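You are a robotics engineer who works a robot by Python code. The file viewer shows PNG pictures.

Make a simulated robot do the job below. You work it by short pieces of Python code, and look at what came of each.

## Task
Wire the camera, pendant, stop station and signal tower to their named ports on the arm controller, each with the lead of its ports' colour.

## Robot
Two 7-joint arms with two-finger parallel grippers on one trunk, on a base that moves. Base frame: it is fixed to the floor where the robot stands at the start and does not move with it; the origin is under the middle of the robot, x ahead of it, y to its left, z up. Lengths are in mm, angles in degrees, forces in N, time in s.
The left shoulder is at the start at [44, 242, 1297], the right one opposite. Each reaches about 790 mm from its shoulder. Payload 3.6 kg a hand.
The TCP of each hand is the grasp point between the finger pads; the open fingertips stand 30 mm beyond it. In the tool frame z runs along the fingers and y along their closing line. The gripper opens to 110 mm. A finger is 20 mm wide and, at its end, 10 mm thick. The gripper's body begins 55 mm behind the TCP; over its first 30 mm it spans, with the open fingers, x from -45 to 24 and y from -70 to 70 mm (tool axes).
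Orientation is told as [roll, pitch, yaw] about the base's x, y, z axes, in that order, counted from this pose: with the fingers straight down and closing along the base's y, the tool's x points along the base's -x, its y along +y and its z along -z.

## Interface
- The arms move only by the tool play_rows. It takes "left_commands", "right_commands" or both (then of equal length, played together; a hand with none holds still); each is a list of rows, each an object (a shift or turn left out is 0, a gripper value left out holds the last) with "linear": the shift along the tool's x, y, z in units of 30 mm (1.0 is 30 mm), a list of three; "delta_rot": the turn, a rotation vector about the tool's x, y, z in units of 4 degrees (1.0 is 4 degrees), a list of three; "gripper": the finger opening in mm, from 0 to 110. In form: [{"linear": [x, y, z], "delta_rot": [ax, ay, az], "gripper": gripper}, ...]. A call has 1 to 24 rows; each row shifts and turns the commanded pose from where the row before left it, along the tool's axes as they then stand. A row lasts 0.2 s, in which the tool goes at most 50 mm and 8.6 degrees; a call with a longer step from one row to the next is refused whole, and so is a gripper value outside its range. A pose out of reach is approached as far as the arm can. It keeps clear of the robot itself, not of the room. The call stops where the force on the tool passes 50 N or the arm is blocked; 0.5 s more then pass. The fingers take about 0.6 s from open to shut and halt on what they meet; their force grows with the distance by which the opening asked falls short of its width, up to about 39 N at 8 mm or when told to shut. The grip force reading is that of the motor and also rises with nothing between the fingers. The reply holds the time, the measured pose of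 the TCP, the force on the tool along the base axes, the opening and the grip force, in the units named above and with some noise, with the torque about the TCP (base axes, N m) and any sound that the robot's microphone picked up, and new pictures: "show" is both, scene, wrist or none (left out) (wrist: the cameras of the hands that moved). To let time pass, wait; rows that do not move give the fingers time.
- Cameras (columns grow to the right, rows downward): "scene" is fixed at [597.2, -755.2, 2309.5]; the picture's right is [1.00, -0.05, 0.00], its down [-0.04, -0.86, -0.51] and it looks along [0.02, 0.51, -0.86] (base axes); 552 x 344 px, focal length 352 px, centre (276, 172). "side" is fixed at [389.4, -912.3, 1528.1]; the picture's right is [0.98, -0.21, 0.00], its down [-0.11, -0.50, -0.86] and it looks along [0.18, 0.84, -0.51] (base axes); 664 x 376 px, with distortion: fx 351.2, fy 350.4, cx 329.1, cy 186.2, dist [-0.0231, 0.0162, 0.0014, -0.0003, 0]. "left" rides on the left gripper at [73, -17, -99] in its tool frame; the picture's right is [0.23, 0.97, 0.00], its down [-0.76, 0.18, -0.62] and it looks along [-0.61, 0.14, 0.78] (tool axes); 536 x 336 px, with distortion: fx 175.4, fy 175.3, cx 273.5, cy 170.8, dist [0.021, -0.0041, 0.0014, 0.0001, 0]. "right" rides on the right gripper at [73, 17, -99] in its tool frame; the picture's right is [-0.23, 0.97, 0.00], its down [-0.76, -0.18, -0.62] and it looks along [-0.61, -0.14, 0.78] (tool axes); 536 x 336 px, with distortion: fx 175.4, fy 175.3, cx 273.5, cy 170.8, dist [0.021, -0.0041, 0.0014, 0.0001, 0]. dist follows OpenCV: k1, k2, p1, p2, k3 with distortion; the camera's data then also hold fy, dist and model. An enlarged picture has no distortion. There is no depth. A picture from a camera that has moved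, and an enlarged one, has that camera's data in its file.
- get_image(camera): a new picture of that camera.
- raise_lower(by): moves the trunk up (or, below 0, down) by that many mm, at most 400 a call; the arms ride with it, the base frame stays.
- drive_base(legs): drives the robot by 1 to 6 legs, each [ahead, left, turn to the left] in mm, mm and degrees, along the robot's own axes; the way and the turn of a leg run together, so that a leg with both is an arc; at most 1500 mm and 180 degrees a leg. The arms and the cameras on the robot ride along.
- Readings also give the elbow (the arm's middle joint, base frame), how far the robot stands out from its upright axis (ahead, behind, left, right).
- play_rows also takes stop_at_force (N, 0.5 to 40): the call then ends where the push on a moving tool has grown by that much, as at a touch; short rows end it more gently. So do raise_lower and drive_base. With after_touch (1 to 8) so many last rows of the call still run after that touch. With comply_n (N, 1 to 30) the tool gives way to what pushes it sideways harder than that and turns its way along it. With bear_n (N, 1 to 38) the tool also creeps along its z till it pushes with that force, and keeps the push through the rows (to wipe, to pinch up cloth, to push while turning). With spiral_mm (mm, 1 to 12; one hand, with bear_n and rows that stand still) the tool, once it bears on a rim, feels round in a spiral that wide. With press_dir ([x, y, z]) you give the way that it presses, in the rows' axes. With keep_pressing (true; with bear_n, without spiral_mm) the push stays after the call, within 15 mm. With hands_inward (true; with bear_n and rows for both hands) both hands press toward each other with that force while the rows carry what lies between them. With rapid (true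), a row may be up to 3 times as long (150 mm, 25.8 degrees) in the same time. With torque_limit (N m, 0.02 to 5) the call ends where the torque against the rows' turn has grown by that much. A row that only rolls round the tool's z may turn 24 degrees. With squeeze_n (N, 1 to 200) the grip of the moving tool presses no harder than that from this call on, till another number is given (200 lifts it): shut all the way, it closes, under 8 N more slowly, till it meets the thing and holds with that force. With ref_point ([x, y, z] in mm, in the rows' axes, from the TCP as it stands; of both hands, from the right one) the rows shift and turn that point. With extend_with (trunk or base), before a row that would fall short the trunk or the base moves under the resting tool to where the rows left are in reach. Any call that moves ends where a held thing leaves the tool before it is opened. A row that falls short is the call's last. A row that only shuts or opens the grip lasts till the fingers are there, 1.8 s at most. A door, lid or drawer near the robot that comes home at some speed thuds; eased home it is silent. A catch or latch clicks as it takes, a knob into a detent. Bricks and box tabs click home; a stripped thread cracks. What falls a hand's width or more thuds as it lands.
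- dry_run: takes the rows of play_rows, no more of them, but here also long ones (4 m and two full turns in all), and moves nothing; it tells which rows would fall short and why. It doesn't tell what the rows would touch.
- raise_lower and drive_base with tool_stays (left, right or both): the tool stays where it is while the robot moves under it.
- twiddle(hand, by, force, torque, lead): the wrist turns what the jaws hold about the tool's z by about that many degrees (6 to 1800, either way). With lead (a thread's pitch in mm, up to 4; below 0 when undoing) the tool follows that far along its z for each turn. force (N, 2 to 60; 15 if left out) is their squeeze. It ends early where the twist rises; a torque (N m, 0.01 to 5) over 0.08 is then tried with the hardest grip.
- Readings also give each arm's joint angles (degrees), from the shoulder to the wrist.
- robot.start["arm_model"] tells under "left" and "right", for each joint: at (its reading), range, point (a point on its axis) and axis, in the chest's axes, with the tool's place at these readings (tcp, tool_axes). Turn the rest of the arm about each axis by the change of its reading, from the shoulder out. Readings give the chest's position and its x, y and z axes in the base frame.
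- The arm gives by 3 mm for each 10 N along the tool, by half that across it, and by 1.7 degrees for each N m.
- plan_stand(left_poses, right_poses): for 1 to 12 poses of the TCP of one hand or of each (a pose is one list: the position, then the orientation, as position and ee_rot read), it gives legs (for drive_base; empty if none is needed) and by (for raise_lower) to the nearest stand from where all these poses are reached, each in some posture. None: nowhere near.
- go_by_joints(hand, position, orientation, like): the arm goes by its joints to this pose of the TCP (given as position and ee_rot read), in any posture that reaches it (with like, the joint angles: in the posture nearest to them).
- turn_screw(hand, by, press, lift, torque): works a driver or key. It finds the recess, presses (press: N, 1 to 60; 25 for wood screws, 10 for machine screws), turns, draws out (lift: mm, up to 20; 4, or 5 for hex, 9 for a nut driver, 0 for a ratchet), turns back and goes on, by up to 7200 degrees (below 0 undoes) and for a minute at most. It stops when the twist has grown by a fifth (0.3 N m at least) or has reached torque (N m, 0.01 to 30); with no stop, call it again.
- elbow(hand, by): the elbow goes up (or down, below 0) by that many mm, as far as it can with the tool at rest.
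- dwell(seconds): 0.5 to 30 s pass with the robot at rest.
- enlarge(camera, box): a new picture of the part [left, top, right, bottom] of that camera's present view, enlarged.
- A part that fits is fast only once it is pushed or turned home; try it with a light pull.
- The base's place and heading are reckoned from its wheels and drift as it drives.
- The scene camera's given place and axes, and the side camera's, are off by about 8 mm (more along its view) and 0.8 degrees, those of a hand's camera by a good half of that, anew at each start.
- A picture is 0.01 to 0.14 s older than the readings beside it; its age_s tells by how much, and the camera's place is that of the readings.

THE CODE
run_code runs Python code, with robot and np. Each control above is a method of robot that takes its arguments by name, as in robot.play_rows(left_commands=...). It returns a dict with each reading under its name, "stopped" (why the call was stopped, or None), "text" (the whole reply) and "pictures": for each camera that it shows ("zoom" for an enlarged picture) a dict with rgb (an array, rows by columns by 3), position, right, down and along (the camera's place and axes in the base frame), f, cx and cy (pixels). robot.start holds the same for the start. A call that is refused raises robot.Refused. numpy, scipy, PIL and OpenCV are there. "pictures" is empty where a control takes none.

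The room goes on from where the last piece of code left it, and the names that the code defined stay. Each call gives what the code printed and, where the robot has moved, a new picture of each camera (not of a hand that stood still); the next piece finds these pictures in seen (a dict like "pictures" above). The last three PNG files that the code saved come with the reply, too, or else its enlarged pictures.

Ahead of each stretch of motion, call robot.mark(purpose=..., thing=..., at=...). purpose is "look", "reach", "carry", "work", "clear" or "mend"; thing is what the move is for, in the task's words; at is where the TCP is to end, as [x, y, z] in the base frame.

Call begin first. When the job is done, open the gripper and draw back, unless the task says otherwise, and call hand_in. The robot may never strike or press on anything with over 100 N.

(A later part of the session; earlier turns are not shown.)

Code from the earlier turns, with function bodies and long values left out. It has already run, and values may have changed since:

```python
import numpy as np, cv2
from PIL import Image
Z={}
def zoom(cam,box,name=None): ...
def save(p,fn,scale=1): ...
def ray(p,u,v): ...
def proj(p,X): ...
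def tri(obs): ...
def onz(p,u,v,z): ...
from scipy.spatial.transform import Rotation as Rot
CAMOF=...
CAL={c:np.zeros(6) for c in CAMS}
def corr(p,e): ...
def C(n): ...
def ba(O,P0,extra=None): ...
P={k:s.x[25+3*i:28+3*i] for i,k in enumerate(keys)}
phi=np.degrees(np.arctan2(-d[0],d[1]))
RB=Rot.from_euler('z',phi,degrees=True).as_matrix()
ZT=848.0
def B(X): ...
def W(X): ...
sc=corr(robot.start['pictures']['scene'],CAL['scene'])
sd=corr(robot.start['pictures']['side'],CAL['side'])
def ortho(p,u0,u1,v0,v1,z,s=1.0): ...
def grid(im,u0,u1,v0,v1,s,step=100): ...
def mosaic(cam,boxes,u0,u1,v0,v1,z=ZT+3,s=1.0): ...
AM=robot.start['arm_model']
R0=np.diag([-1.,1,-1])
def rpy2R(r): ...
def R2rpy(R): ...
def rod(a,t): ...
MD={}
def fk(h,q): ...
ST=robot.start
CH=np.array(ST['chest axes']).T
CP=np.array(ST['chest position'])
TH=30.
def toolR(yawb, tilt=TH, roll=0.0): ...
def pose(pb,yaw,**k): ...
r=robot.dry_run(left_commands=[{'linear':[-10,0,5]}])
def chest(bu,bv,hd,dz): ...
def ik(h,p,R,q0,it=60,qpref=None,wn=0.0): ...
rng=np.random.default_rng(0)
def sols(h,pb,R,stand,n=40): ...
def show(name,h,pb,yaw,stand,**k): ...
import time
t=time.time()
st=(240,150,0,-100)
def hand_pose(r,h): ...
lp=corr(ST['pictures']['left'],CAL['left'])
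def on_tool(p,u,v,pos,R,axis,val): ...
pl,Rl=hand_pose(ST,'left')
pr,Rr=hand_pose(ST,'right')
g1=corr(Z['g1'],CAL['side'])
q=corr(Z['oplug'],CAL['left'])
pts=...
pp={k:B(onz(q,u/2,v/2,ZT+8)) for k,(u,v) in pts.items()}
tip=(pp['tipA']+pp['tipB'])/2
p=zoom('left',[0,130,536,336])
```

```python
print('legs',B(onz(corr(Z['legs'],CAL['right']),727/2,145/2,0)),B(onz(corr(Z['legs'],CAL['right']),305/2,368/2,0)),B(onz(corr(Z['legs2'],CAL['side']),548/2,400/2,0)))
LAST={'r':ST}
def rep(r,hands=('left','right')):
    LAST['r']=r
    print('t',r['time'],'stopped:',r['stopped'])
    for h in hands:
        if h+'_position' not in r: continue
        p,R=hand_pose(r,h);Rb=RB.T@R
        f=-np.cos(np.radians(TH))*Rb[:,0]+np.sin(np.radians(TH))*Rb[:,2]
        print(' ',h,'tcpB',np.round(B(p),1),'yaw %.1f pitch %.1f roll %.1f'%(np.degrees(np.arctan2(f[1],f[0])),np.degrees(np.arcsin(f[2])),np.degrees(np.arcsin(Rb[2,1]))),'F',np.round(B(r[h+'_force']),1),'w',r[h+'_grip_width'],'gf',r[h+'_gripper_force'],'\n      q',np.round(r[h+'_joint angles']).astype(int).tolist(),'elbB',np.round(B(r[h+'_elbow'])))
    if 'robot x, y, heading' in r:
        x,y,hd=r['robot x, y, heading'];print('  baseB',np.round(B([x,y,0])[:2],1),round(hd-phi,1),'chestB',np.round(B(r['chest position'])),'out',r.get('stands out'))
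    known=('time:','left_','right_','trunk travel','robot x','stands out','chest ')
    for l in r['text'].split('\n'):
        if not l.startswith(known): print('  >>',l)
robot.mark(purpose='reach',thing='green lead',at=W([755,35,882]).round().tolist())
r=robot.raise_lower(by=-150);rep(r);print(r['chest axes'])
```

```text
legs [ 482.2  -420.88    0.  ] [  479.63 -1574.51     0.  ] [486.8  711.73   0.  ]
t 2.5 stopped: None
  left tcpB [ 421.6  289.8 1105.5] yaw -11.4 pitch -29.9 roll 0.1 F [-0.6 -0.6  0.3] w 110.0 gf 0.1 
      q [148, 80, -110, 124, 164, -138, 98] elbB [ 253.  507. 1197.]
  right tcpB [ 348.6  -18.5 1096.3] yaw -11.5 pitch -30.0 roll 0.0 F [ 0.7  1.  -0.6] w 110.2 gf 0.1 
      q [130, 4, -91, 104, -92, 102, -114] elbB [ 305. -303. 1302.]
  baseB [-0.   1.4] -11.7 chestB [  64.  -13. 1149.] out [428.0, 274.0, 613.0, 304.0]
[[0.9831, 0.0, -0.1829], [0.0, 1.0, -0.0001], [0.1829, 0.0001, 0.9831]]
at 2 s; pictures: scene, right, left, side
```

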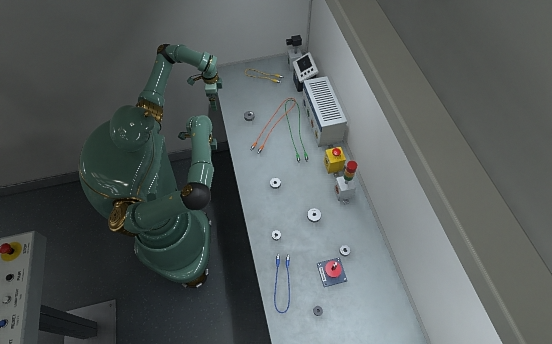

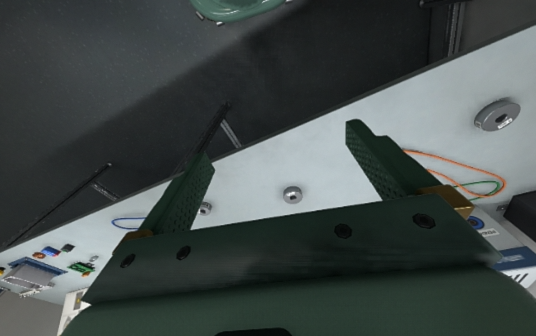

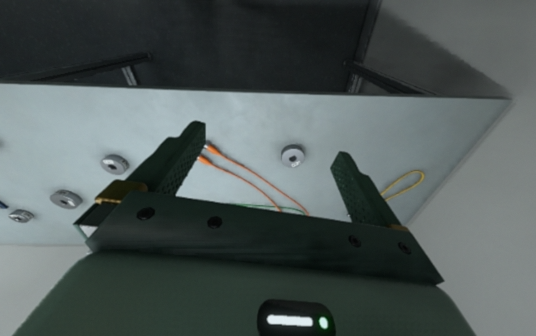

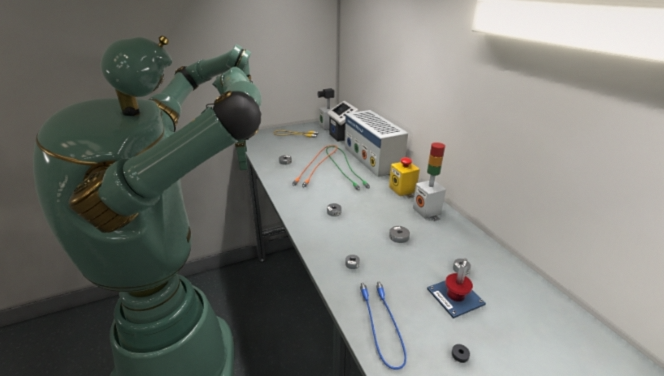

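```python
sd2=corr(seen['side'],CAL['side'])
for u,v in [(190,235),(186,205),(188,255),(180,272),(190,290),(215,318)]:
    o,d=ray(sd2,u,v);print((u,v),o+d*(0-o[1])/d[1])
CH=np.array(r['chest axes']).T;CP=np.array(r['chest position'])
from scipy.interpolate import PchipInterpolator
# a way point: (u,v,z of the TCP, yaw, tilt, roll, grip) in the bench frame
def state_of(h,r=None):
    r=r or LAST['r'];p,R=hand_pose(r,h)
    a=Rot.from_matrix(RB.T@R@R0.T).as_euler('ZXY',degrees=True)
    return np.array(list(B(p)-OFF)+[a[0]-OFFY[0],-a[2],a[1]])
OFF=np.zeros(3);OFFY=[0.]
def path(start,wps,step=38.,astep=7.,ease=True):
    X=np.array([list(start)]+[list(w[:6]) for w in wps],float)
    d=np.diff(X,axis=0);L=np.maximum(np.maximum(np.linalg.norm(d[:,:3],axis=1)/step,np.linalg.norm(d[:,3:],axis=1)/astep),0.3)
    t=np.concatenate([[0],np.cumsum(L)])
    return PchipInterpolator(t/t[-1],X,axis=0),t[-1],t/t[-1]
def simulate(h,wps,stand,q0,start,n=30):
    cp,cr=chest(*stand);f,T,_=path(start,wps);q=np.array(q0,float);out=[]
    for s in np.linspace(0,1,n+1)[1:]:
        x=f(s);q,ok=ik(h,cr.T@(W(x[:3])-cp),cr.T@toolR(x[3],x[4],x[5]),q)
        out.append((ok,q.copy(),B(cr@fk(h,q)[2][3]+cp)))
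    return out
for st in [(215,70,0,0)]:
    show('g2','left',[796,42,881],-92,st)
    show('g1','right',[756,46,881],-95,st)
for st in [(215,250,0,0)]:
    show('dG','left',[838,648,924],0,st)
    show('cG','right',[838,253,924],0,st)
def rel_start(h,stand):
    cp,cr=chest(*stand);q=LAST['r'][h+'_joint angles'];p,R,_,_=fk(h,q)
    a=Rot.from_matrix(RB.T@cr@R@R0.T).as_euler('ZXY',degrees=True)
    return np.array(list(B(cr@p+cp))+[a[0],-a[2],a[1]])
st=(215,70,0,0)
for h,w in [('right',[(756,76,940,-95,30,0),(756,46,881,-95,30,0)]),('left',[(796,72,940,-92,30,0),(796,42,881,-92,30,0)])]:
    s0=rel_start(h,st);print(h,s0)
    for o in simulate(h,w,st,r[h+'_joint angles'],s0)[2::3]: print('  ',o[0],np.round(o[1]),np.round(o[2]))
```

```text
(190, 235) [157.16   0.   856.43]
(186, 205) [166.6    0.   965.14]
(188, 255) [136.61   0.   779.79]
(180, 272) [ 99.31   0.   714.23]
(190, 290) [113.95   0.   628.89]
(215, 318) [170.68  -0.   473.28]
g2 left 23
     35 [  88.   12.  -88.   64. -100.   73.  114.] [ 603.  347. 1080.]
     35 [  85.   12.  -83.   64. -106.   76.  113.] [ 601.  346. 1068.]
     35 [ 93.  12. -98.  64. 128. -66. -29.] [ 608.  346. 1103.]
     33 [ 79.  10. -71.  64. 110. -85. -21.] [ 593.  340. 1041.]
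g1 right 24
     13 [  96.  -10. -106.   50. -143.  129.  -71.] [ 599.  -88. 1113.]
     12 [  97.  -11. -107.   50. -140.  128.  -71.] [ 599.  -86. 1117.]
     13 [  87.  -10.  -88.   50.  122. -146. -149.] [ 594.  -92. 1077.]
     13 [  91.  -10.  -96.   50.  126. -138. -153.] [ 598.  -91. 1094.]
dG left 32
     18 [ 58.  -5.  36.  88. 123. 123. 101.] [547. 482. 954.]
     13 [ 112.   59. -118.   88. -115.   54. -159.] [ 483.  744. 1171.]
     56 [ 85.  61. -78.  88.  88. -72.  50.] [ 472.  749. 1104.]
     56 [ 88.  61. -82.  88.  88. -70.  50.] [ 473.  750. 1110.]
cG right 30
     14 [  95.    7.  -93.   76. -150.   90. -133.] [ 611.   -3. 1114.]
     7 [  90.    7.  -86.   76. -157.   95. -138.] [ 608.   -3. 1092.]
     30 [ 86.   7. -80.  76.  77. -99.  98.] [ 604.   -1. 1075.]
     30 [  86.    7.  -79.   76.   76. -100.   98.] [ 603.   -0. 1070.]
right [ 557.49  122.21 1096.75    0.04   -0.01   -0.08]
   True [132.   3. -95.  99. -97. 102. -99.] [ 568. -160. 1307.]
   True [ 133.   -0. -100.   93. -100.  104.  -88.] [ 565. -142. 1309.]
   True [ 133.   -5. -105.   85. -102.  108.  -80.] [ 564. -119. 1304.]
   True [ 131.  -10. -111.   75. -103.  112.  -76.] [ 565.  -94. 1292.]
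   True [ 128.  -14. -116.   65. -103.  116.  -74.] [ 568.  -71. 1272.]
   True [ 124.  -18. -121.   56. -103.  119.  -74.] [ 570.  -52. 1248.]
   True [ 119.  -21. -126.   48. -104.  122.  -74.] [ 573.  -39. 1222.]
   True [ 115.  -22. -128.   43. -105.  122.  -73.] [ 576.  -35. 1198.]
   True [ 111.  -21. -129.   44. -106.  119.  -70.] [ 582.  -41. 1181.]
   True [ 106.  -16. -129.   50. -108.  111.  -62.] [ 594.  -66. 1155.]
left [ 568.46  439.24 1104.96    0.13    0.08   -0.03]
   True [ 138.   71. -103.  123.  150. -120.   74.] [ 404.  598. 1218.]
   True [ 129.   64.  -97.  119.  141. -108.   55.] [ 445.  578. 1221.]
   True [ 121.   57.  -92.  113.  134. -100.   38.] [ 483.  557. 1212.]
   True [113.  50. -88. 107. 131. -93.  23.] [ 517.  531. 1195.]
   True [107.  43. -85.  99. 129. -90.   9.] [ 546.  502. 1175.]
   True [102.  36. -83.  90. 129. -88.  -2.] [ 569.  470. 1154.]
   True [ 97.  29. -82.  83. 128. -86. -11.] [ 586.  437. 1134.]
   True [ 94.  23. -82.  76. 126. -84. -17.] [ 597.  404. 1115.]
   True [ 91.  17. -82.  71. 123. -81. -19.] [ 602.  375. 1098.]
   True [ 85.  12. -83.  64. 117. -76. -24.] [ 601.  347. 1069.]
at 2 s; pictures: none, as the robot has not moved
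```

```python
def chain(h,st,wl,q0=None,s0=None,verbose=True):
    s0=rel_start(h,st) if s0 is None else s0;q=LAST['r'][h+'_joint angles'] if q0 is None else q0
    for w in wl:
        o=simulate(h,[w],st,q,s0,n=12);q=o[-1][1];s0=np.array(w[:6],float)
        m=MD[h];mar=min(np.min(np.minimum(x[1]-m['rng'][:,0],m['rng'][:,1]-x[1])) for x in o)
        if verbose: print('  ',h,w,all(x[0] for x in o),'mar',round(mar),np.round(q).astype(int).tolist(),np.round(o[-1][2]),'maxv',round(max(x[2][1] for x in o)))
    return q,s0
for st in [(230,160,0,0),(230,180,0,0)]:
    print(st)
    chain('right',st,[(756,76,940,-95,30,0),(756,46,881,-95,30,0),(610,-50,940,-70,30,0),(600,30,1170,0,30,0),(620,230,1150,0,30,0),(800,253,930,0,30,0),(840,253,924,0,30,0)])
    chain('left',st,[(796,72,940,-92,30,0),(796,42,881,-92,30,0),(760,100,1000,-80,30,0),(640,330,1180,0,30,0),(640,620,1150,0,30,0),(800,648,930,0,30,0),(840,648,924,0,30,0)])
```

```text
(230, 160, 0, 0)
   right (756, 76, 940, -95, 30, 0) True mar 22 [117, -1, -124, 73, -109, 112, -57] [ 618.  -52. 1218.] maxv -52
   right (756, 46, 881, -95, 30, 0) True mar 21 [110, 3, -126, 75, -113, 106, -52] [ 625.  -73. 1183.] maxv -54
   right (610, -50, 940, -70, 30, 0) True mar 11 [129, 26, -129, 133, -124, 101, -42] [ 578. -199. 1269.] maxv -86
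   right (600, 30, 1170, 0, 30, 0) True mar 3 [159, 38, -105, 134, -99, 93, -117] [ 456. -253. 1367.] maxv -198
   right (620, 230, 1150, 0, 30, 0) True mar 12 [151, 0, -100, 105, -99, 90, -105] [ 516.  -51. 1384.] maxv -51
   right (800, 253, 930, 0, 30, 0) True mar 10 [117, -13, -123, 73, -114, 68, -108] [ 605.   10. 1217.] maxv 10
   right (840, 253, 924, 0, 30, 0) True mar 8 [112, -15, -123, 60, -110, 67, -118] [ 607.   20. 1192.] maxv 20
   left (796, 72, 940, -92, 30, 0) True mar 10 [90, 4, -81, 64, 118, -81, -14] [ 624.  397. 1096.] maxv 696
   left (796, 42, 881, -92, 30, 0) True mar 20 [85, -3, -82, 54, 113, -75, -20] [ 614.  359. 1066.] maxv 394
   left (760, 100, 1000, -80, 30, 0) True mar 22 [98, 15, -84, 87, 114, -78, 12] [ 623.  455. 1137.] maxv 455
   left (640, 330, 1180, 0, 30, 0) True mar 15 [151, 47, -101, 129, 135, -102, 112] [ 469.  608. 1323.] maxv 608
   left (640, 620, 1150, 0, 30, 0) True mar 12 [149, 93, -102, 118, 132, -119, 65] [ 326.  714. 1150.] maxv 714
   left (800, 648, 930, 0, 30, 0) True mar 22 [121, 73, -125, 90, 100, -53, 34] [ 429.  692. 1170.] maxv 714
   left (840, 648, 924, 0, 30, 0) True mar 22 [116, 65, -124, 79, 106, -50, 29] [ 469.  673. 1172.] maxv 691
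(230, 180, 0, 0)
   right (756, 76, 940, -95, 30, 0) True mar 23 [117, 2, -124, 76, -110, 112, -57] [ 618.  -51. 1221.] maxv -51
   right (756, 46, 881, -95, 30, 0) True mar 21 [111, 6, -126, 78, -114, 105, -52] [ 625.  -71. 1186.] maxv -52
   right (610, -50, 940, -70, 30, 0) True mar 9 [130, 30, -131, 135, -126, 101, -44] [ 568. -198. 1270.] maxv -84
   right (600, 30, 1170, 0, 30, 0) True mar 1 [162, 42, -108, 135, -98, 92, -120] [ 442. -251. 1361.] maxv -198
   right (620, 230, 1150, 0, 30, 0) True mar 9 [152, 3, -101, 109, -98, 88, -105] [ 512.  -50. 1388.] maxv -50
   right (800, 253, 930, 0, 30, 0) True mar 14 [119, -9, -124, 78, -114, 66, -106] [ 608.   13. 1225.] maxv 13
   right (840, 253, 924, 0, 30, 0) True mar 12 [114, -11, -124, 65, -111, 65, -115] [ 611.   22. 1201.] maxv 22
   left (796, 72, 940, -92, 30, 0) True mar 10 [90, 1, -80, 60, 117, -81, -14] [ 623.  396. 1096.] maxv 716
   left (796, 42, 881, -92, 30, 0) True mar 16 [85, -7, -81, 49, 112, -76, -21] [ 610.  355. 1068.] maxv 393
   left (760, 100, 1000, -80, 30, 0) True mar 18 [98, 12, -83, 84, 114, -78, 13] [ 626.  456. 1137.] maxv 456
   left (640, 330, 1180, 0, 30, 0) True mar 16 [151, 43, -101, 128, 135, -101, 114] [ 478.  611. 1334.] maxv 611
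   left (640, 620, 1150, 0, 30, 0) True mar 12 [149, 92, -102, 121, 133, -118, 69] [ 331.  734. 1156.] maxv 734
   left (800, 648, 930, 0, 30, 0) True mar 23 [120, 72, -124, 93, 97, -54, 40] [ 433.  711. 1170.] maxv 734
   left (840, 648, 924, 0, 30, 0) True mar 23 [116, 64, -123, 82, 102, -51, 34] [ 471.  691. 1172.] maxv 709
at 2 s; pictures: none, as the robot has not moved
```

```python
for st in [(230,125,6,0),(230,120,9,0)]:
    print(st)
    chain('right',st,[(700,50,1050,-80,30,0),(756,76,940,-95,30,0),(756,46,881,-95,30,0),(630,-50,940,-70,30,0),(640,50,1160,0,30,0),(640,230,1130,0,30,0),(800,253,930,0,30,0),(840,253,924,0,30,0)])
    chain('left',st,[(690,350,1080,-50,30,0),(796,72,940,-92,30,0),(796,42,881,-92,30,0),(760,100,1000,-80,30,0),(660,330,1170,0,30,0),(660,600,1130,0,30,0),(800,648,930,0,30,0),(840,648,924,0,30,0)])
```

```text
(230, 125, 6, 0)
   right (700, 50, 1050, -80, 30, 0) True mar 28 [135, 12, -119, 100, -108, 118, -59] [ 606. -118. 1311.] maxv -86
   right (756, 76, 940, -95, 30, 0) True mar 23 [117, 3, -124, 76, -110, 114, -53] [ 641.  -65. 1218.] maxv -65
   right (756, 46, 881, -95, 30, 0) True mar 22 [111, 7, -125, 78, -113, 108, -48] [ 650.  -86. 1184.] maxv -67
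   right (630, -50, 940, -70, 30, 0) True mar 12 [128, 27, -128, 132, -123, 104, -40] [ 614. -202. 1263.] maxv -98
   right (640, 50, 1160, 0, 30, 0) True mar 8 [155, 33, -107, 128, -103, 94, -113] [ 520. -235. 1368.] maxv -198
   right (640, 230, 1130, 0, 30, 0) True mar 16 [147, -1, -103, 102, -103, 92, -103] [ 555.  -50. 1366.] maxv -50
   right (800, 253, 930, 0, 30, 0) True mar 13 [116, -10, -122, 74, -117, 72, -106] [ 626.    1. 1213.] maxv 1
   right (840, 253, 924, 0, 30, 0) True mar 12 [112, -11, -122, 62, -114, 70, -115] [ 627.    9. 1190.] maxv 9
   left (690, 350, 1080, -50, 30, 0) True mar 6 [116, 58, -89, 118, 124, -81, 29] [ 445.  641. 1197.] maxv 680
   left (796, 72, 940, -92, 30, 0) True mar 23 [93, 0, -85, 58, 124, -80, -21] [ 600.  377. 1109.] maxv 629
   left (796, 42, 881, -92, 30, 0) True mar 16 [87, -7, -87, 48, 120, -75, -28] [ 592.  337. 1078.] maxv 374
   left (760, 100, 1000, -80, 30, 0) True mar 18 [102, 12, -89, 83, 120, -74, 4] [ 594.  442. 1155.] maxv 442
   left (660, 330, 1170, 0, 30, 0) True mar 19 [151, 44, -108, 123, 128, -91, 98] [ 430.  586. 1328.] maxv 586
   left (660, 600, 1130, 0, 30, 0) True mar 19 [146, 83, -111, 111, 123, -100, 54] [ 310.  684. 1186.] maxv 684
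   left (800, 648, 930, 0, 30, 0) True mar 27 [113, 63, -119, 79, 108, -52, 24] [ 425.  655. 1169.] maxv 684
   left (840, 648, 924, 0, 30, 0) True mar 28 [108, 54, -116, 66, 114, -51, 17] [ 465.  632. 1161.] maxv 653
(230, 120, 9, 0)
   right (700, 50, 1050, -80, 30, 0) True mar 28 [136, 15, -119, 103, -108, 118, -57] [ 617. -121. 1311.] maxv -73
   right (756, 76, 940, -95, 30, 0) True mar 23 [117, 7, -124, 80, -110, 114, -50] [ 653.  -70. 1221.] maxv -70
   right (756, 46, 881, -95, 30, 0) True mar 22 [111, 11, -125, 82, -114, 108, -45] [ 662.  -91. 1186.] maxv -72
   right (630, -50, 940, -70, 30, 0) True mar 10 [128, 30, -129, 134, -124, 105, -38] [ 626. -202. 1261.] maxv -102
   right (640, 50, 1160, 0, 30, 0) True mar 6 [157, 35, -107, 130, -103, 96, -111] [ 532. -236. 1367.] maxv -198
   right (640, 230, 1130, 0, 30, 0) True mar 14 [147, 1, -104, 104, -104, 93, -101] [ 565.  -49. 1368.] maxv -49
   right (800, 253, 930, 0, 30, 0) True mar 17 [117, -6, -123, 77, -118, 73, -103] [ 637.   -0. 1217.] maxv 0
   right (840, 253, 924, 0, 30, 0) True mar 15 [113, -8, -123, 66, -115, 71, -111] [ 639.    6. 1196.] maxv 6
   left (690, 350, 1080, -50, 30, 0) True mar 6 [114, 54, -88, 115, 124, -81, 27] [ 438.  635. 1196.] maxv 679
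   left (796, 72, 940, -92, 30, 0) True mar 18 [93, -5, -84, 53, 125, -82, -24] [ 586.  363. 1107.] maxv 622
   left (796, 42, 881, -92, 30, 0) True mar 10 [87, -13, -85, 41, 121, -77, -31] [ 577.  320. 1078.] maxv 360
   left (760, 100, 1000, -80, 30, 0) True mar 13 [101, 8, -87, 79, 121, -76, 1] [ 583.  434. 1150.] maxv 434
   left (660, 330, 1170, 0, 30, 0) True mar 22 [148, 41, -106, 121, 127, -90, 96] [ 421.  581. 1328.] maxv 581
   left (660, 600, 1130, 0, 30, 0) True mar 22 [141, 78, -108, 109, 123, -96, 51] [ 303.  679. 1199.] maxv 679
   left (800, 648, 930, 0, 30, 0) True mar 32 [109, 58, -113, 74, 109, -54, 22] [ 423.  648. 1161.] maxv 679
   left (840, 648, 924, 0, 30, 0) True mar 34 [104, 49, -110, 61, 115, -54, 15] [ 463.  622. 1151.] maxv 646
at 2 s; pictures: none, as the robot has not moved
```

```python
def wp_pose(x):
    return W(np.array(x[:3])+OFF),toolR(x[3]+OFFY[0],x[4],x[5])
def profile(n,ease):
    if not ease or n<4: return np.arange(1,n+1)/n
    k=min(3,n//3);w=np.ones(n)
    for i in range(k):
        a=(i+1)/(k+1);w[i]=min(w[i],a);w[n-1-i]=min(w[n-1-i],a)
    return np.cumsum(w)/w.sum()
def make_rows(plan,step=38.,astep=7.,nmin=1,ease=True,grip=None):
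    grip=grip or {};F={};T=0
    for h,wps in plan.items():
        f,t,_=path(state_of(h),wps,step,astep);F[h]=f;T=max(T,t)
    n=max(nmin,int(np.ceil(T)))
    while True:
        ss=profile(n,ease);out={};ok=True
        for h in plan:
            p,R=hand_pose(LAST['r'],h);rows=[];g0=LAST['r'][h+'_grip_width']
            for i,s in enumerate(ss):
                p2,R2=wp_pose(F[h](s));lin=R.T@(p2-p);rv=np.degrees(Rot.from_matrix(R.T@R2).as_rotvec())
                if np.linalg.norm(lin)>min(48,step*1.25) or np.linalg.norm(rv)>min(8.4,astep*1.25): ok=False
                row={'linear':(lin/30).tolist(),'delta_rot':(rv/4).tolist()}
                if h in grip:
                    g,a,b=grip[h] if isinstance(grip[h],tuple) else (grip[h],0,0.6)
                    if s>=a: row['gripper']=float(np.clip(g if b<=a else g0+(g-g0)*min(1,(s-a)/(b-a)),0,110))
                rows.append(row);p,R=p2,R2
            out[h+'_commands']=rows
        if ok: return out,n
        n+=1
def go(plan,step=38.,astep=7.,nmin=1,ease=True,grip=None,dry=False,check=True,**kw):
    rows,n=make_rows(plan,step,astep,nmin,ease,grip)
    if dry or check:
        d=robot.dry_run(**{k:v[:24] for k,v in rows.items()})
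        bad=any('short' in k for k in d if k!='text')
        if dry or bad: print('rows',n,'dry:',d['text'])
        if dry or bad: return None
    for i in range(0,n,24):
        r=robot.play_rows(**{k:v[i:i+24] for k,v in rows.items()},**kw);LAST['r']=r
        if r['stopped']: break
    print('rows',n);rep(r,list(plan));return r
def base_now():
    x,y,hd=LAST['r']['robot x, y, heading'];b=B([x,y,0])-OFF;return np.array([b[0],b[1],hd-phi-OFFY[0]])
def leg_to(u,v,hd,frm=None):
    b=base_now() if frm is None else np.array(frm,float);th=np.radians(hd-b[2])
    D=Rot.from_euler('z',-np.radians(b[2])-th/2).apply([u-b[0],v-b[1],0])
    if abs(th)>1e-4: D=D*(th/2)/np.sin(th/2)
    return [round(float(D[0]),1),round(float(D[1]),1),round(float(np.degrees(th)),2)]
def before_drive(w,stand):
    b=base_now();d=Rot.from_euler('z',b[2]-stand[2],degrees=True).apply([w[0]-stand[0],w[1]-stand[1],0])
    return (b[0]+d[0],b[1]+d[1],w[2],w[3]+b[2]-stand[2],w[4],w[5])
SA=(228,122,6)
plan={'right':[before_drive((690,30,1060,-70,30,0),SA)],'left':[before_drive((700,320,1090,-45,30,0),SA)]}
print(plan,leg_to(*SA))
robot.mark(purpose='reach',thing='green lead',at=W([755,45,882]).round().tolist())
r=go(plan,grip={'right':32,'left':40})
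```

```text
{'right': [(np.float64(411.9547451370455), np.float64(-227.02415862768137), 1060, np.float64(-87.7483557345018), 30, 0)], 'left': [(np.float64(509.8815111052481), np.float64(46.12479067838657), 1090, np.float64(-62.74835573450181), 30, 0)]} [222.6, 132.4, 17.75]
rows 13
t 5.5 stopped: None
  right tcpB [ 412.4 -225.9 1060.9] yaw -87.9 pitch 0.0 roll 0.3 F [-0.6  0.9  0.1] w 31.8 gf 0.1 
      q [138, 16, -118, 108, -110, 116, -64] elbB [ 269. -366. 1324.]
  left tcpB [ 510.8   46.  1088.8] yaw -62.8 pitch 0.1 roll -0.3 F [ 0.6  0.4 -0.3] w 40.5 gf 0.1 
      q [117, 52, -88, 117, 121, -82, 39] elbB [ 382.  402. 1205.]
  baseB [-0.   1.4] -11.7 chestB [  66.  -13. 1150.] out [530.0, 274.0, 534.0, 370.0]
  >> left joints allow a turn about the tool's z of: [250.0, -160.0]
  >> right joints allow a turn about the tool's z of: [260.0, -110.0]
at 5 s; pictures: scene, right, left, side
```

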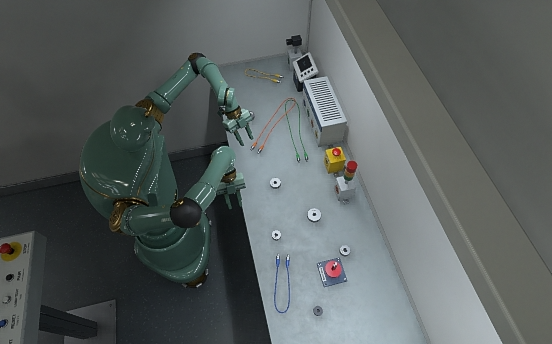

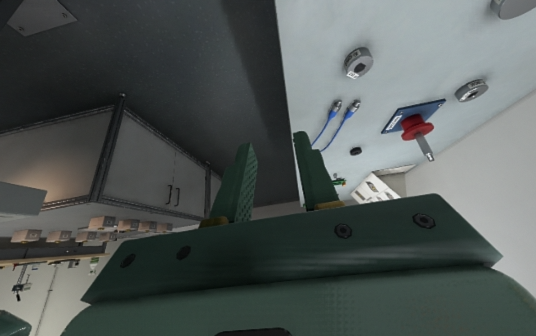

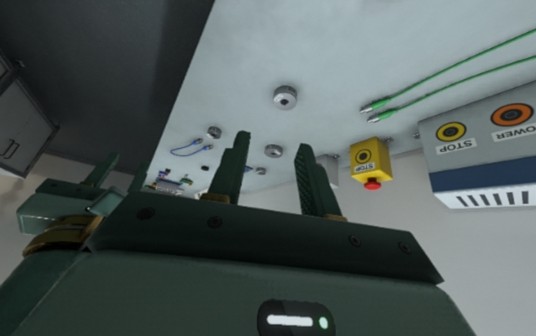

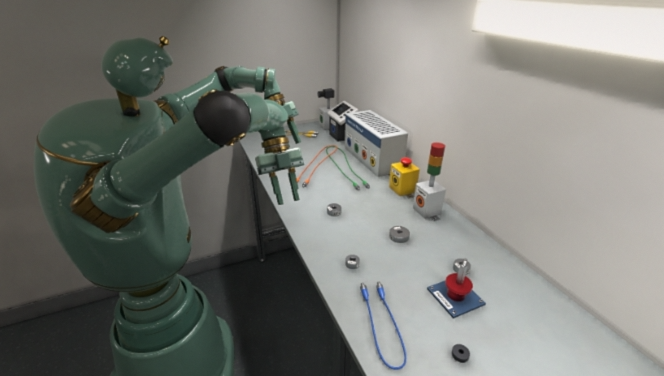

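```python
from scipy import ndimage as ndi
from scipy.optimize import minimize
PORT={k:B(P[k]) for k in ['cB','cG','cO','cY','dG','dB','dY','dO']}
def projN(p,X):
    X=np.asarray(X,float)-p['position']
    c=np.stack([X@p['right'],X@p['down'],X@p['along']],-1)
    x,y=c[...,0]/c[...,2],c[...,1]/c[...,2]
    if p.get('dist') is not None:
        k1,k2,p1,p2,k3=p['dist'];r2=x*x+y*y;g=1+k1*r2+k2*r2*r2
        x,y=x*g+2*p1*x*y+p2*(r2+2*x*x),y*g+p1*(r2+2*y*y)+2*p2*x*y
    return np.stack([p['cx']+p['f']*x,p['cy']+p.get('fy',p['f'])*y],-1)
def rectify(p,c,e1,e2,h1,h2,s):
    a=np.arange(-h1,h1+s/2,s);b=np.arange(-h2,h2+s/2,s)
    X=c+a[None,:,None]*e1+b[:,None,None]*e2
    uv=(projN(p,X)-.5).astype(np.float32)
    return cv2.remap(p['rgb'].astype(np.uint8),uv[...,0],uv[...,1],cv2.INTER_CUBIC)
def zoom_at(cam,pts,name=None,minw=30,pad=1.25):
    full=robot.get_image(camera=cam)['pictures'][cam]
    uv=projN(corr(full,CAL[cam]),np.array(pts));lo,hi=uv.min(0),uv.max(0);c=(lo+hi)/2;hw=np.maximum((hi-lo)/2*pad,minw/2)
    H,Wd=full['rgb'].shape[:2]
    box=[int(max(0,c[0]-hw[0])),int(max(0,c[1]-hw[1])),int(min(Wd,c[0]+hw[0]+1)),int(min(H,c[1]+hw[1]+1))]
    p=zoom(cam,box,name)
    if name: CAMOF[name]=cam
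    return p
def WB(x): return W(np.array(x,float)+OFF)
def port_box(k,m=28): return [WB(PORT[k]+[0,a,b]) for a in(-m,m) for b in(-m,m)]
def fit_ring(p,k,search=10,mask=None):
    s=0.2;h=34;c=WB(PORT[k]);e1=-RB[:,1];e2=np.array([0,0,-1.])
    im=rectify(p,c,e1,e2,h,h,s);I=ndi.gaussian_filter(im.astype(float),(1.5,1.5,0));n=im.shape[0]//2
    rr=np.arange(2,20.5,0.25);aa=np.radians(np.arange(0,360,4))
    def pol(x):
        X=n+(x[0]+rr[:,None]*np.cos(aa))/s;Y=n+(x[1]+rr[:,None]*np.sin(aa))/s
        return cv2.remap(I.astype(np.float32),X.astype(np.float32),Y.astype(np.float32),cv2.INTER_LINEAR)
    def cost(x):
        Q=pol(x);m=np.median(Q,axis=1,keepdims=True);e=np.linalg.norm(Q-m,axis=-1)
        return np.mean(np.minimum(e,45))-0.6*np.mean(np.linalg.norm(m-m.mean(0),axis=-1))
    g=np.arange(-search,search+.1,1.0);x0=min(((a,b) for a in g for b in g),key=cost)
    x=minimize(cost,x0,method='Nelder-Mead',options=dict(xatol=0.01,fatol=1e-4,initial_simplex=[x0,(x0[0]+.6,x0[1]),(x0[0],x0[1]+.6)])).x
    prof=np.median(pol(x),axis=1);gr=np.linalg.norm(np.gradient(prof,axis=0),axis=-1)
    pk=[round(float(rr[i]),2) for i in range(1,len(rr)-1) if gr[i]>gr[i-1] and gr[i]>=gr[i+1] and gr[i]>0.25*gr.max()]
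    X=c+x[0]*e1+x[1]*e2
    vis=im.copy();cc=(int(round((n+x[0]/s)*8)),int(round((n+x[1]/s)*8)))
    cv2.circle(vis,cc,int(19/s*8),(255,0,255),1,cv2.LINE_AA,3);cv2.circle(vis,cc,12,(255,0,255),-1,cv2.LINE_AA,3)
    return X,projN(p,X),pk,vis
RING=[] # (picture name, stand, port, u, v)
STAND=0
def see_ports(cam,ks,search=10,add=True):
    vs=[]
    for k in ks:
        nm='%s_%s_%d'%(cam,k,len(Z));zoom_at(cam,port_box(k),nm)
        X,uv,pk,vis=fit_ring(C(nm),k,search);vs.append(vis)
        print(cam,k,'seen minus map',B(X)-OFF-PORT[k],'radii',pk)
        if add: RING.append((nm,STAND,k,uv[0],uv[1]))
    return np.concatenate(vs,1)
v=see_ports('left',['cY','cO','dY']);save(v,'a.png')
p=zoom('left',[180,70,420,210],'l2');CAMOF['l2']='left';save(p,'b.png',2)
p=zoom('right',[220,35,390,160],'r2');CAMOF['r2']='right';save(p,'c.png',2)
HP={'l2':hand_pose(LAST['r'],'left'),'r2':hand_pose(LAST['r'],'right')}
```

```text
left cY seen minus map [0.   0.64 4.26] radii [4.75, 5.75, 10.75, 18.0]
left cO seen minus map [0.   0.58 3.64] radii [4.75, 5.75, 10.75, 18.0]
left dY seen minus map [0.   2.35 4.5 ] radii [4.75, 5.75, 10.75, 18.0]
at 5 s; pictures: a.png, b.png, c.png
```

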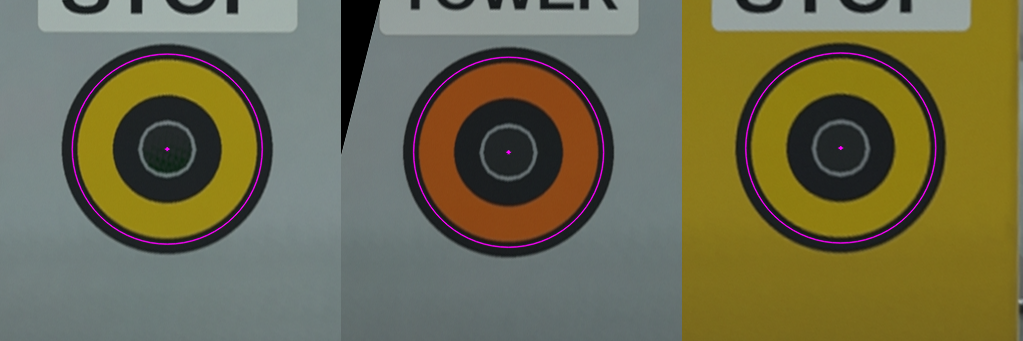

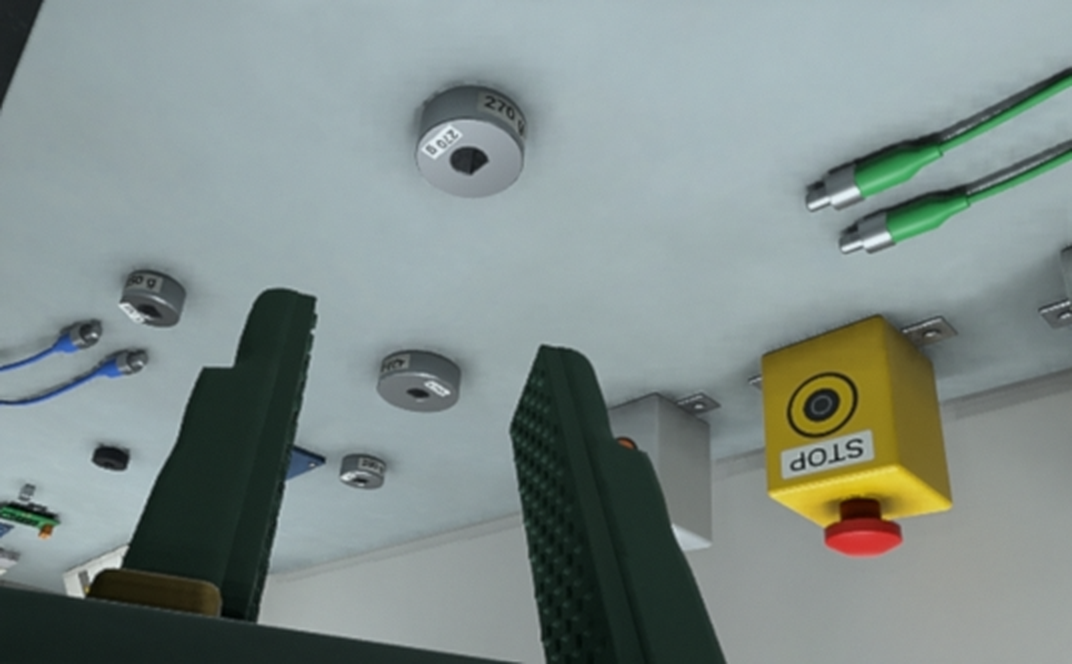

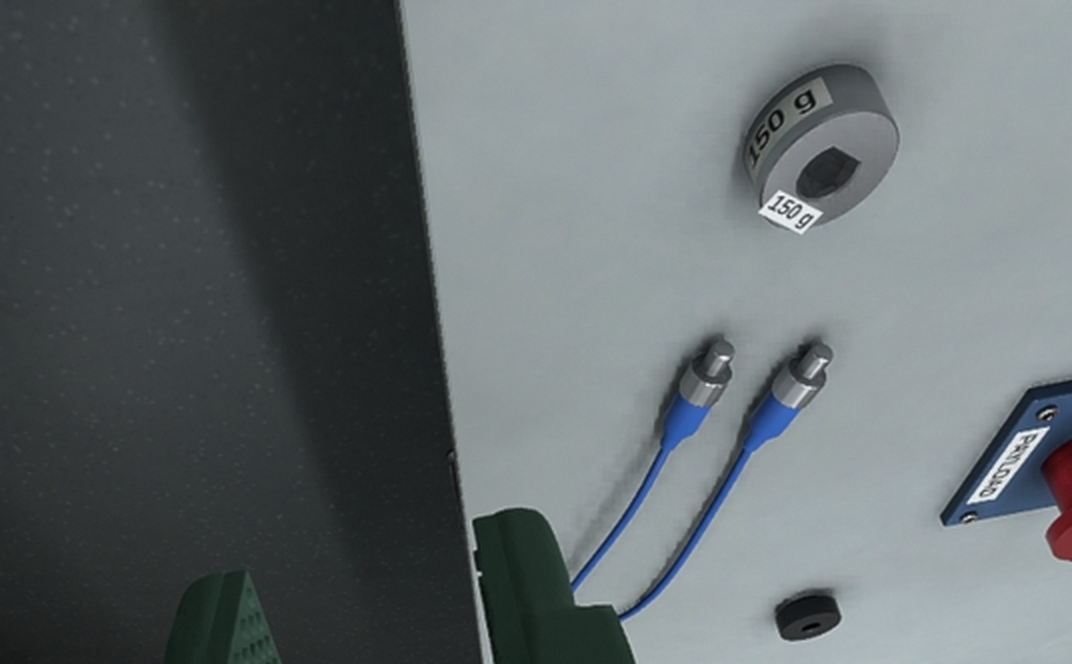

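```python
v=see_ports('side',['cB','cG','cO','cY']);v2=see_ports('side',['dG','dB','dY','dO']);save(np.concatenate([v,v2],0),'a.png')
def tool_pts(h,pts):
    p,R=hand_pose(LAST['r'],h);return [p+R@np.array(x,float) for x in pts]
for h,fn in(('left','b.png'),('right','c.png')):
    w=LAST['r'][h+'_grip_width']/2
    nm='f_'+h;p=zoom_at(h,tool_pts(h,[(a,b*(w+8),z) for a in(-12,12) for b in(-1,1) for z in(10,33)]),nm);HP[nm]=hand_pose(LAST['r'],h)
    im=np.array(Image.fromarray(p['rgb']).resize((1072,664),Image.LANCZOS)).astype(float);im=(255*(im/255)**0.55).astype(np.uint8).copy()
    for X in tool_pts(h,[(a,b*w,30) for a in(-10,10) for b in(-1,1)]):
        uv=projN(C(nm),X)*2;cv2.circle(im,tuple(np.round(uv).astype(int)),3,(255,0,0),-1);print(h,w,uv)
    save(im,fn)
```

```text
side cB seen minus map [ 0.   -0.39 -0.08] radii [4.75, 6.0, 10.75, 18.0]
side cG seen minus map [ 0.    0.16 -0.32] radii [4.75, 6.0, 11.0, 18.0]
side cO seen minus map [ 0.    0.08 -0.65] radii [4.75, 6.0, 11.0, 18.0]
side cY seen minus map [ 0.    0.18 -0.18] radii [4.75, 6.0, 11.0, 18.0]
side dG seen minus map [ 0.    0.36 -0.35] radii [4.5, 6.0, 10.75, 18.0]
side dB seen minus map [ 0.   -0.07 -0.23] radii [10.75, 18.0]
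side dY seen minus map [ 0.    0.2  -0.19] radii [4.75, 6.0, 11.0, 18.0]
side dO seen minus map [ 0.   -0.01 -0.27] radii [4.75, 6.0, 11.0, 18.0]
left 20.25 [279.7  335.28]
left 20.25 [718.7  420.69]
left 20.25 [312.09 130.92]
left 20.25 [785.94 231.51]
right 15.9 [394.03 410.84]
right 15.9 [751.25 338.47]
right 15.9 [324.91 215.82]
right 15.9 [711.13 130.52]
at 5 s; pictures: a.png, b.png, c.png
```

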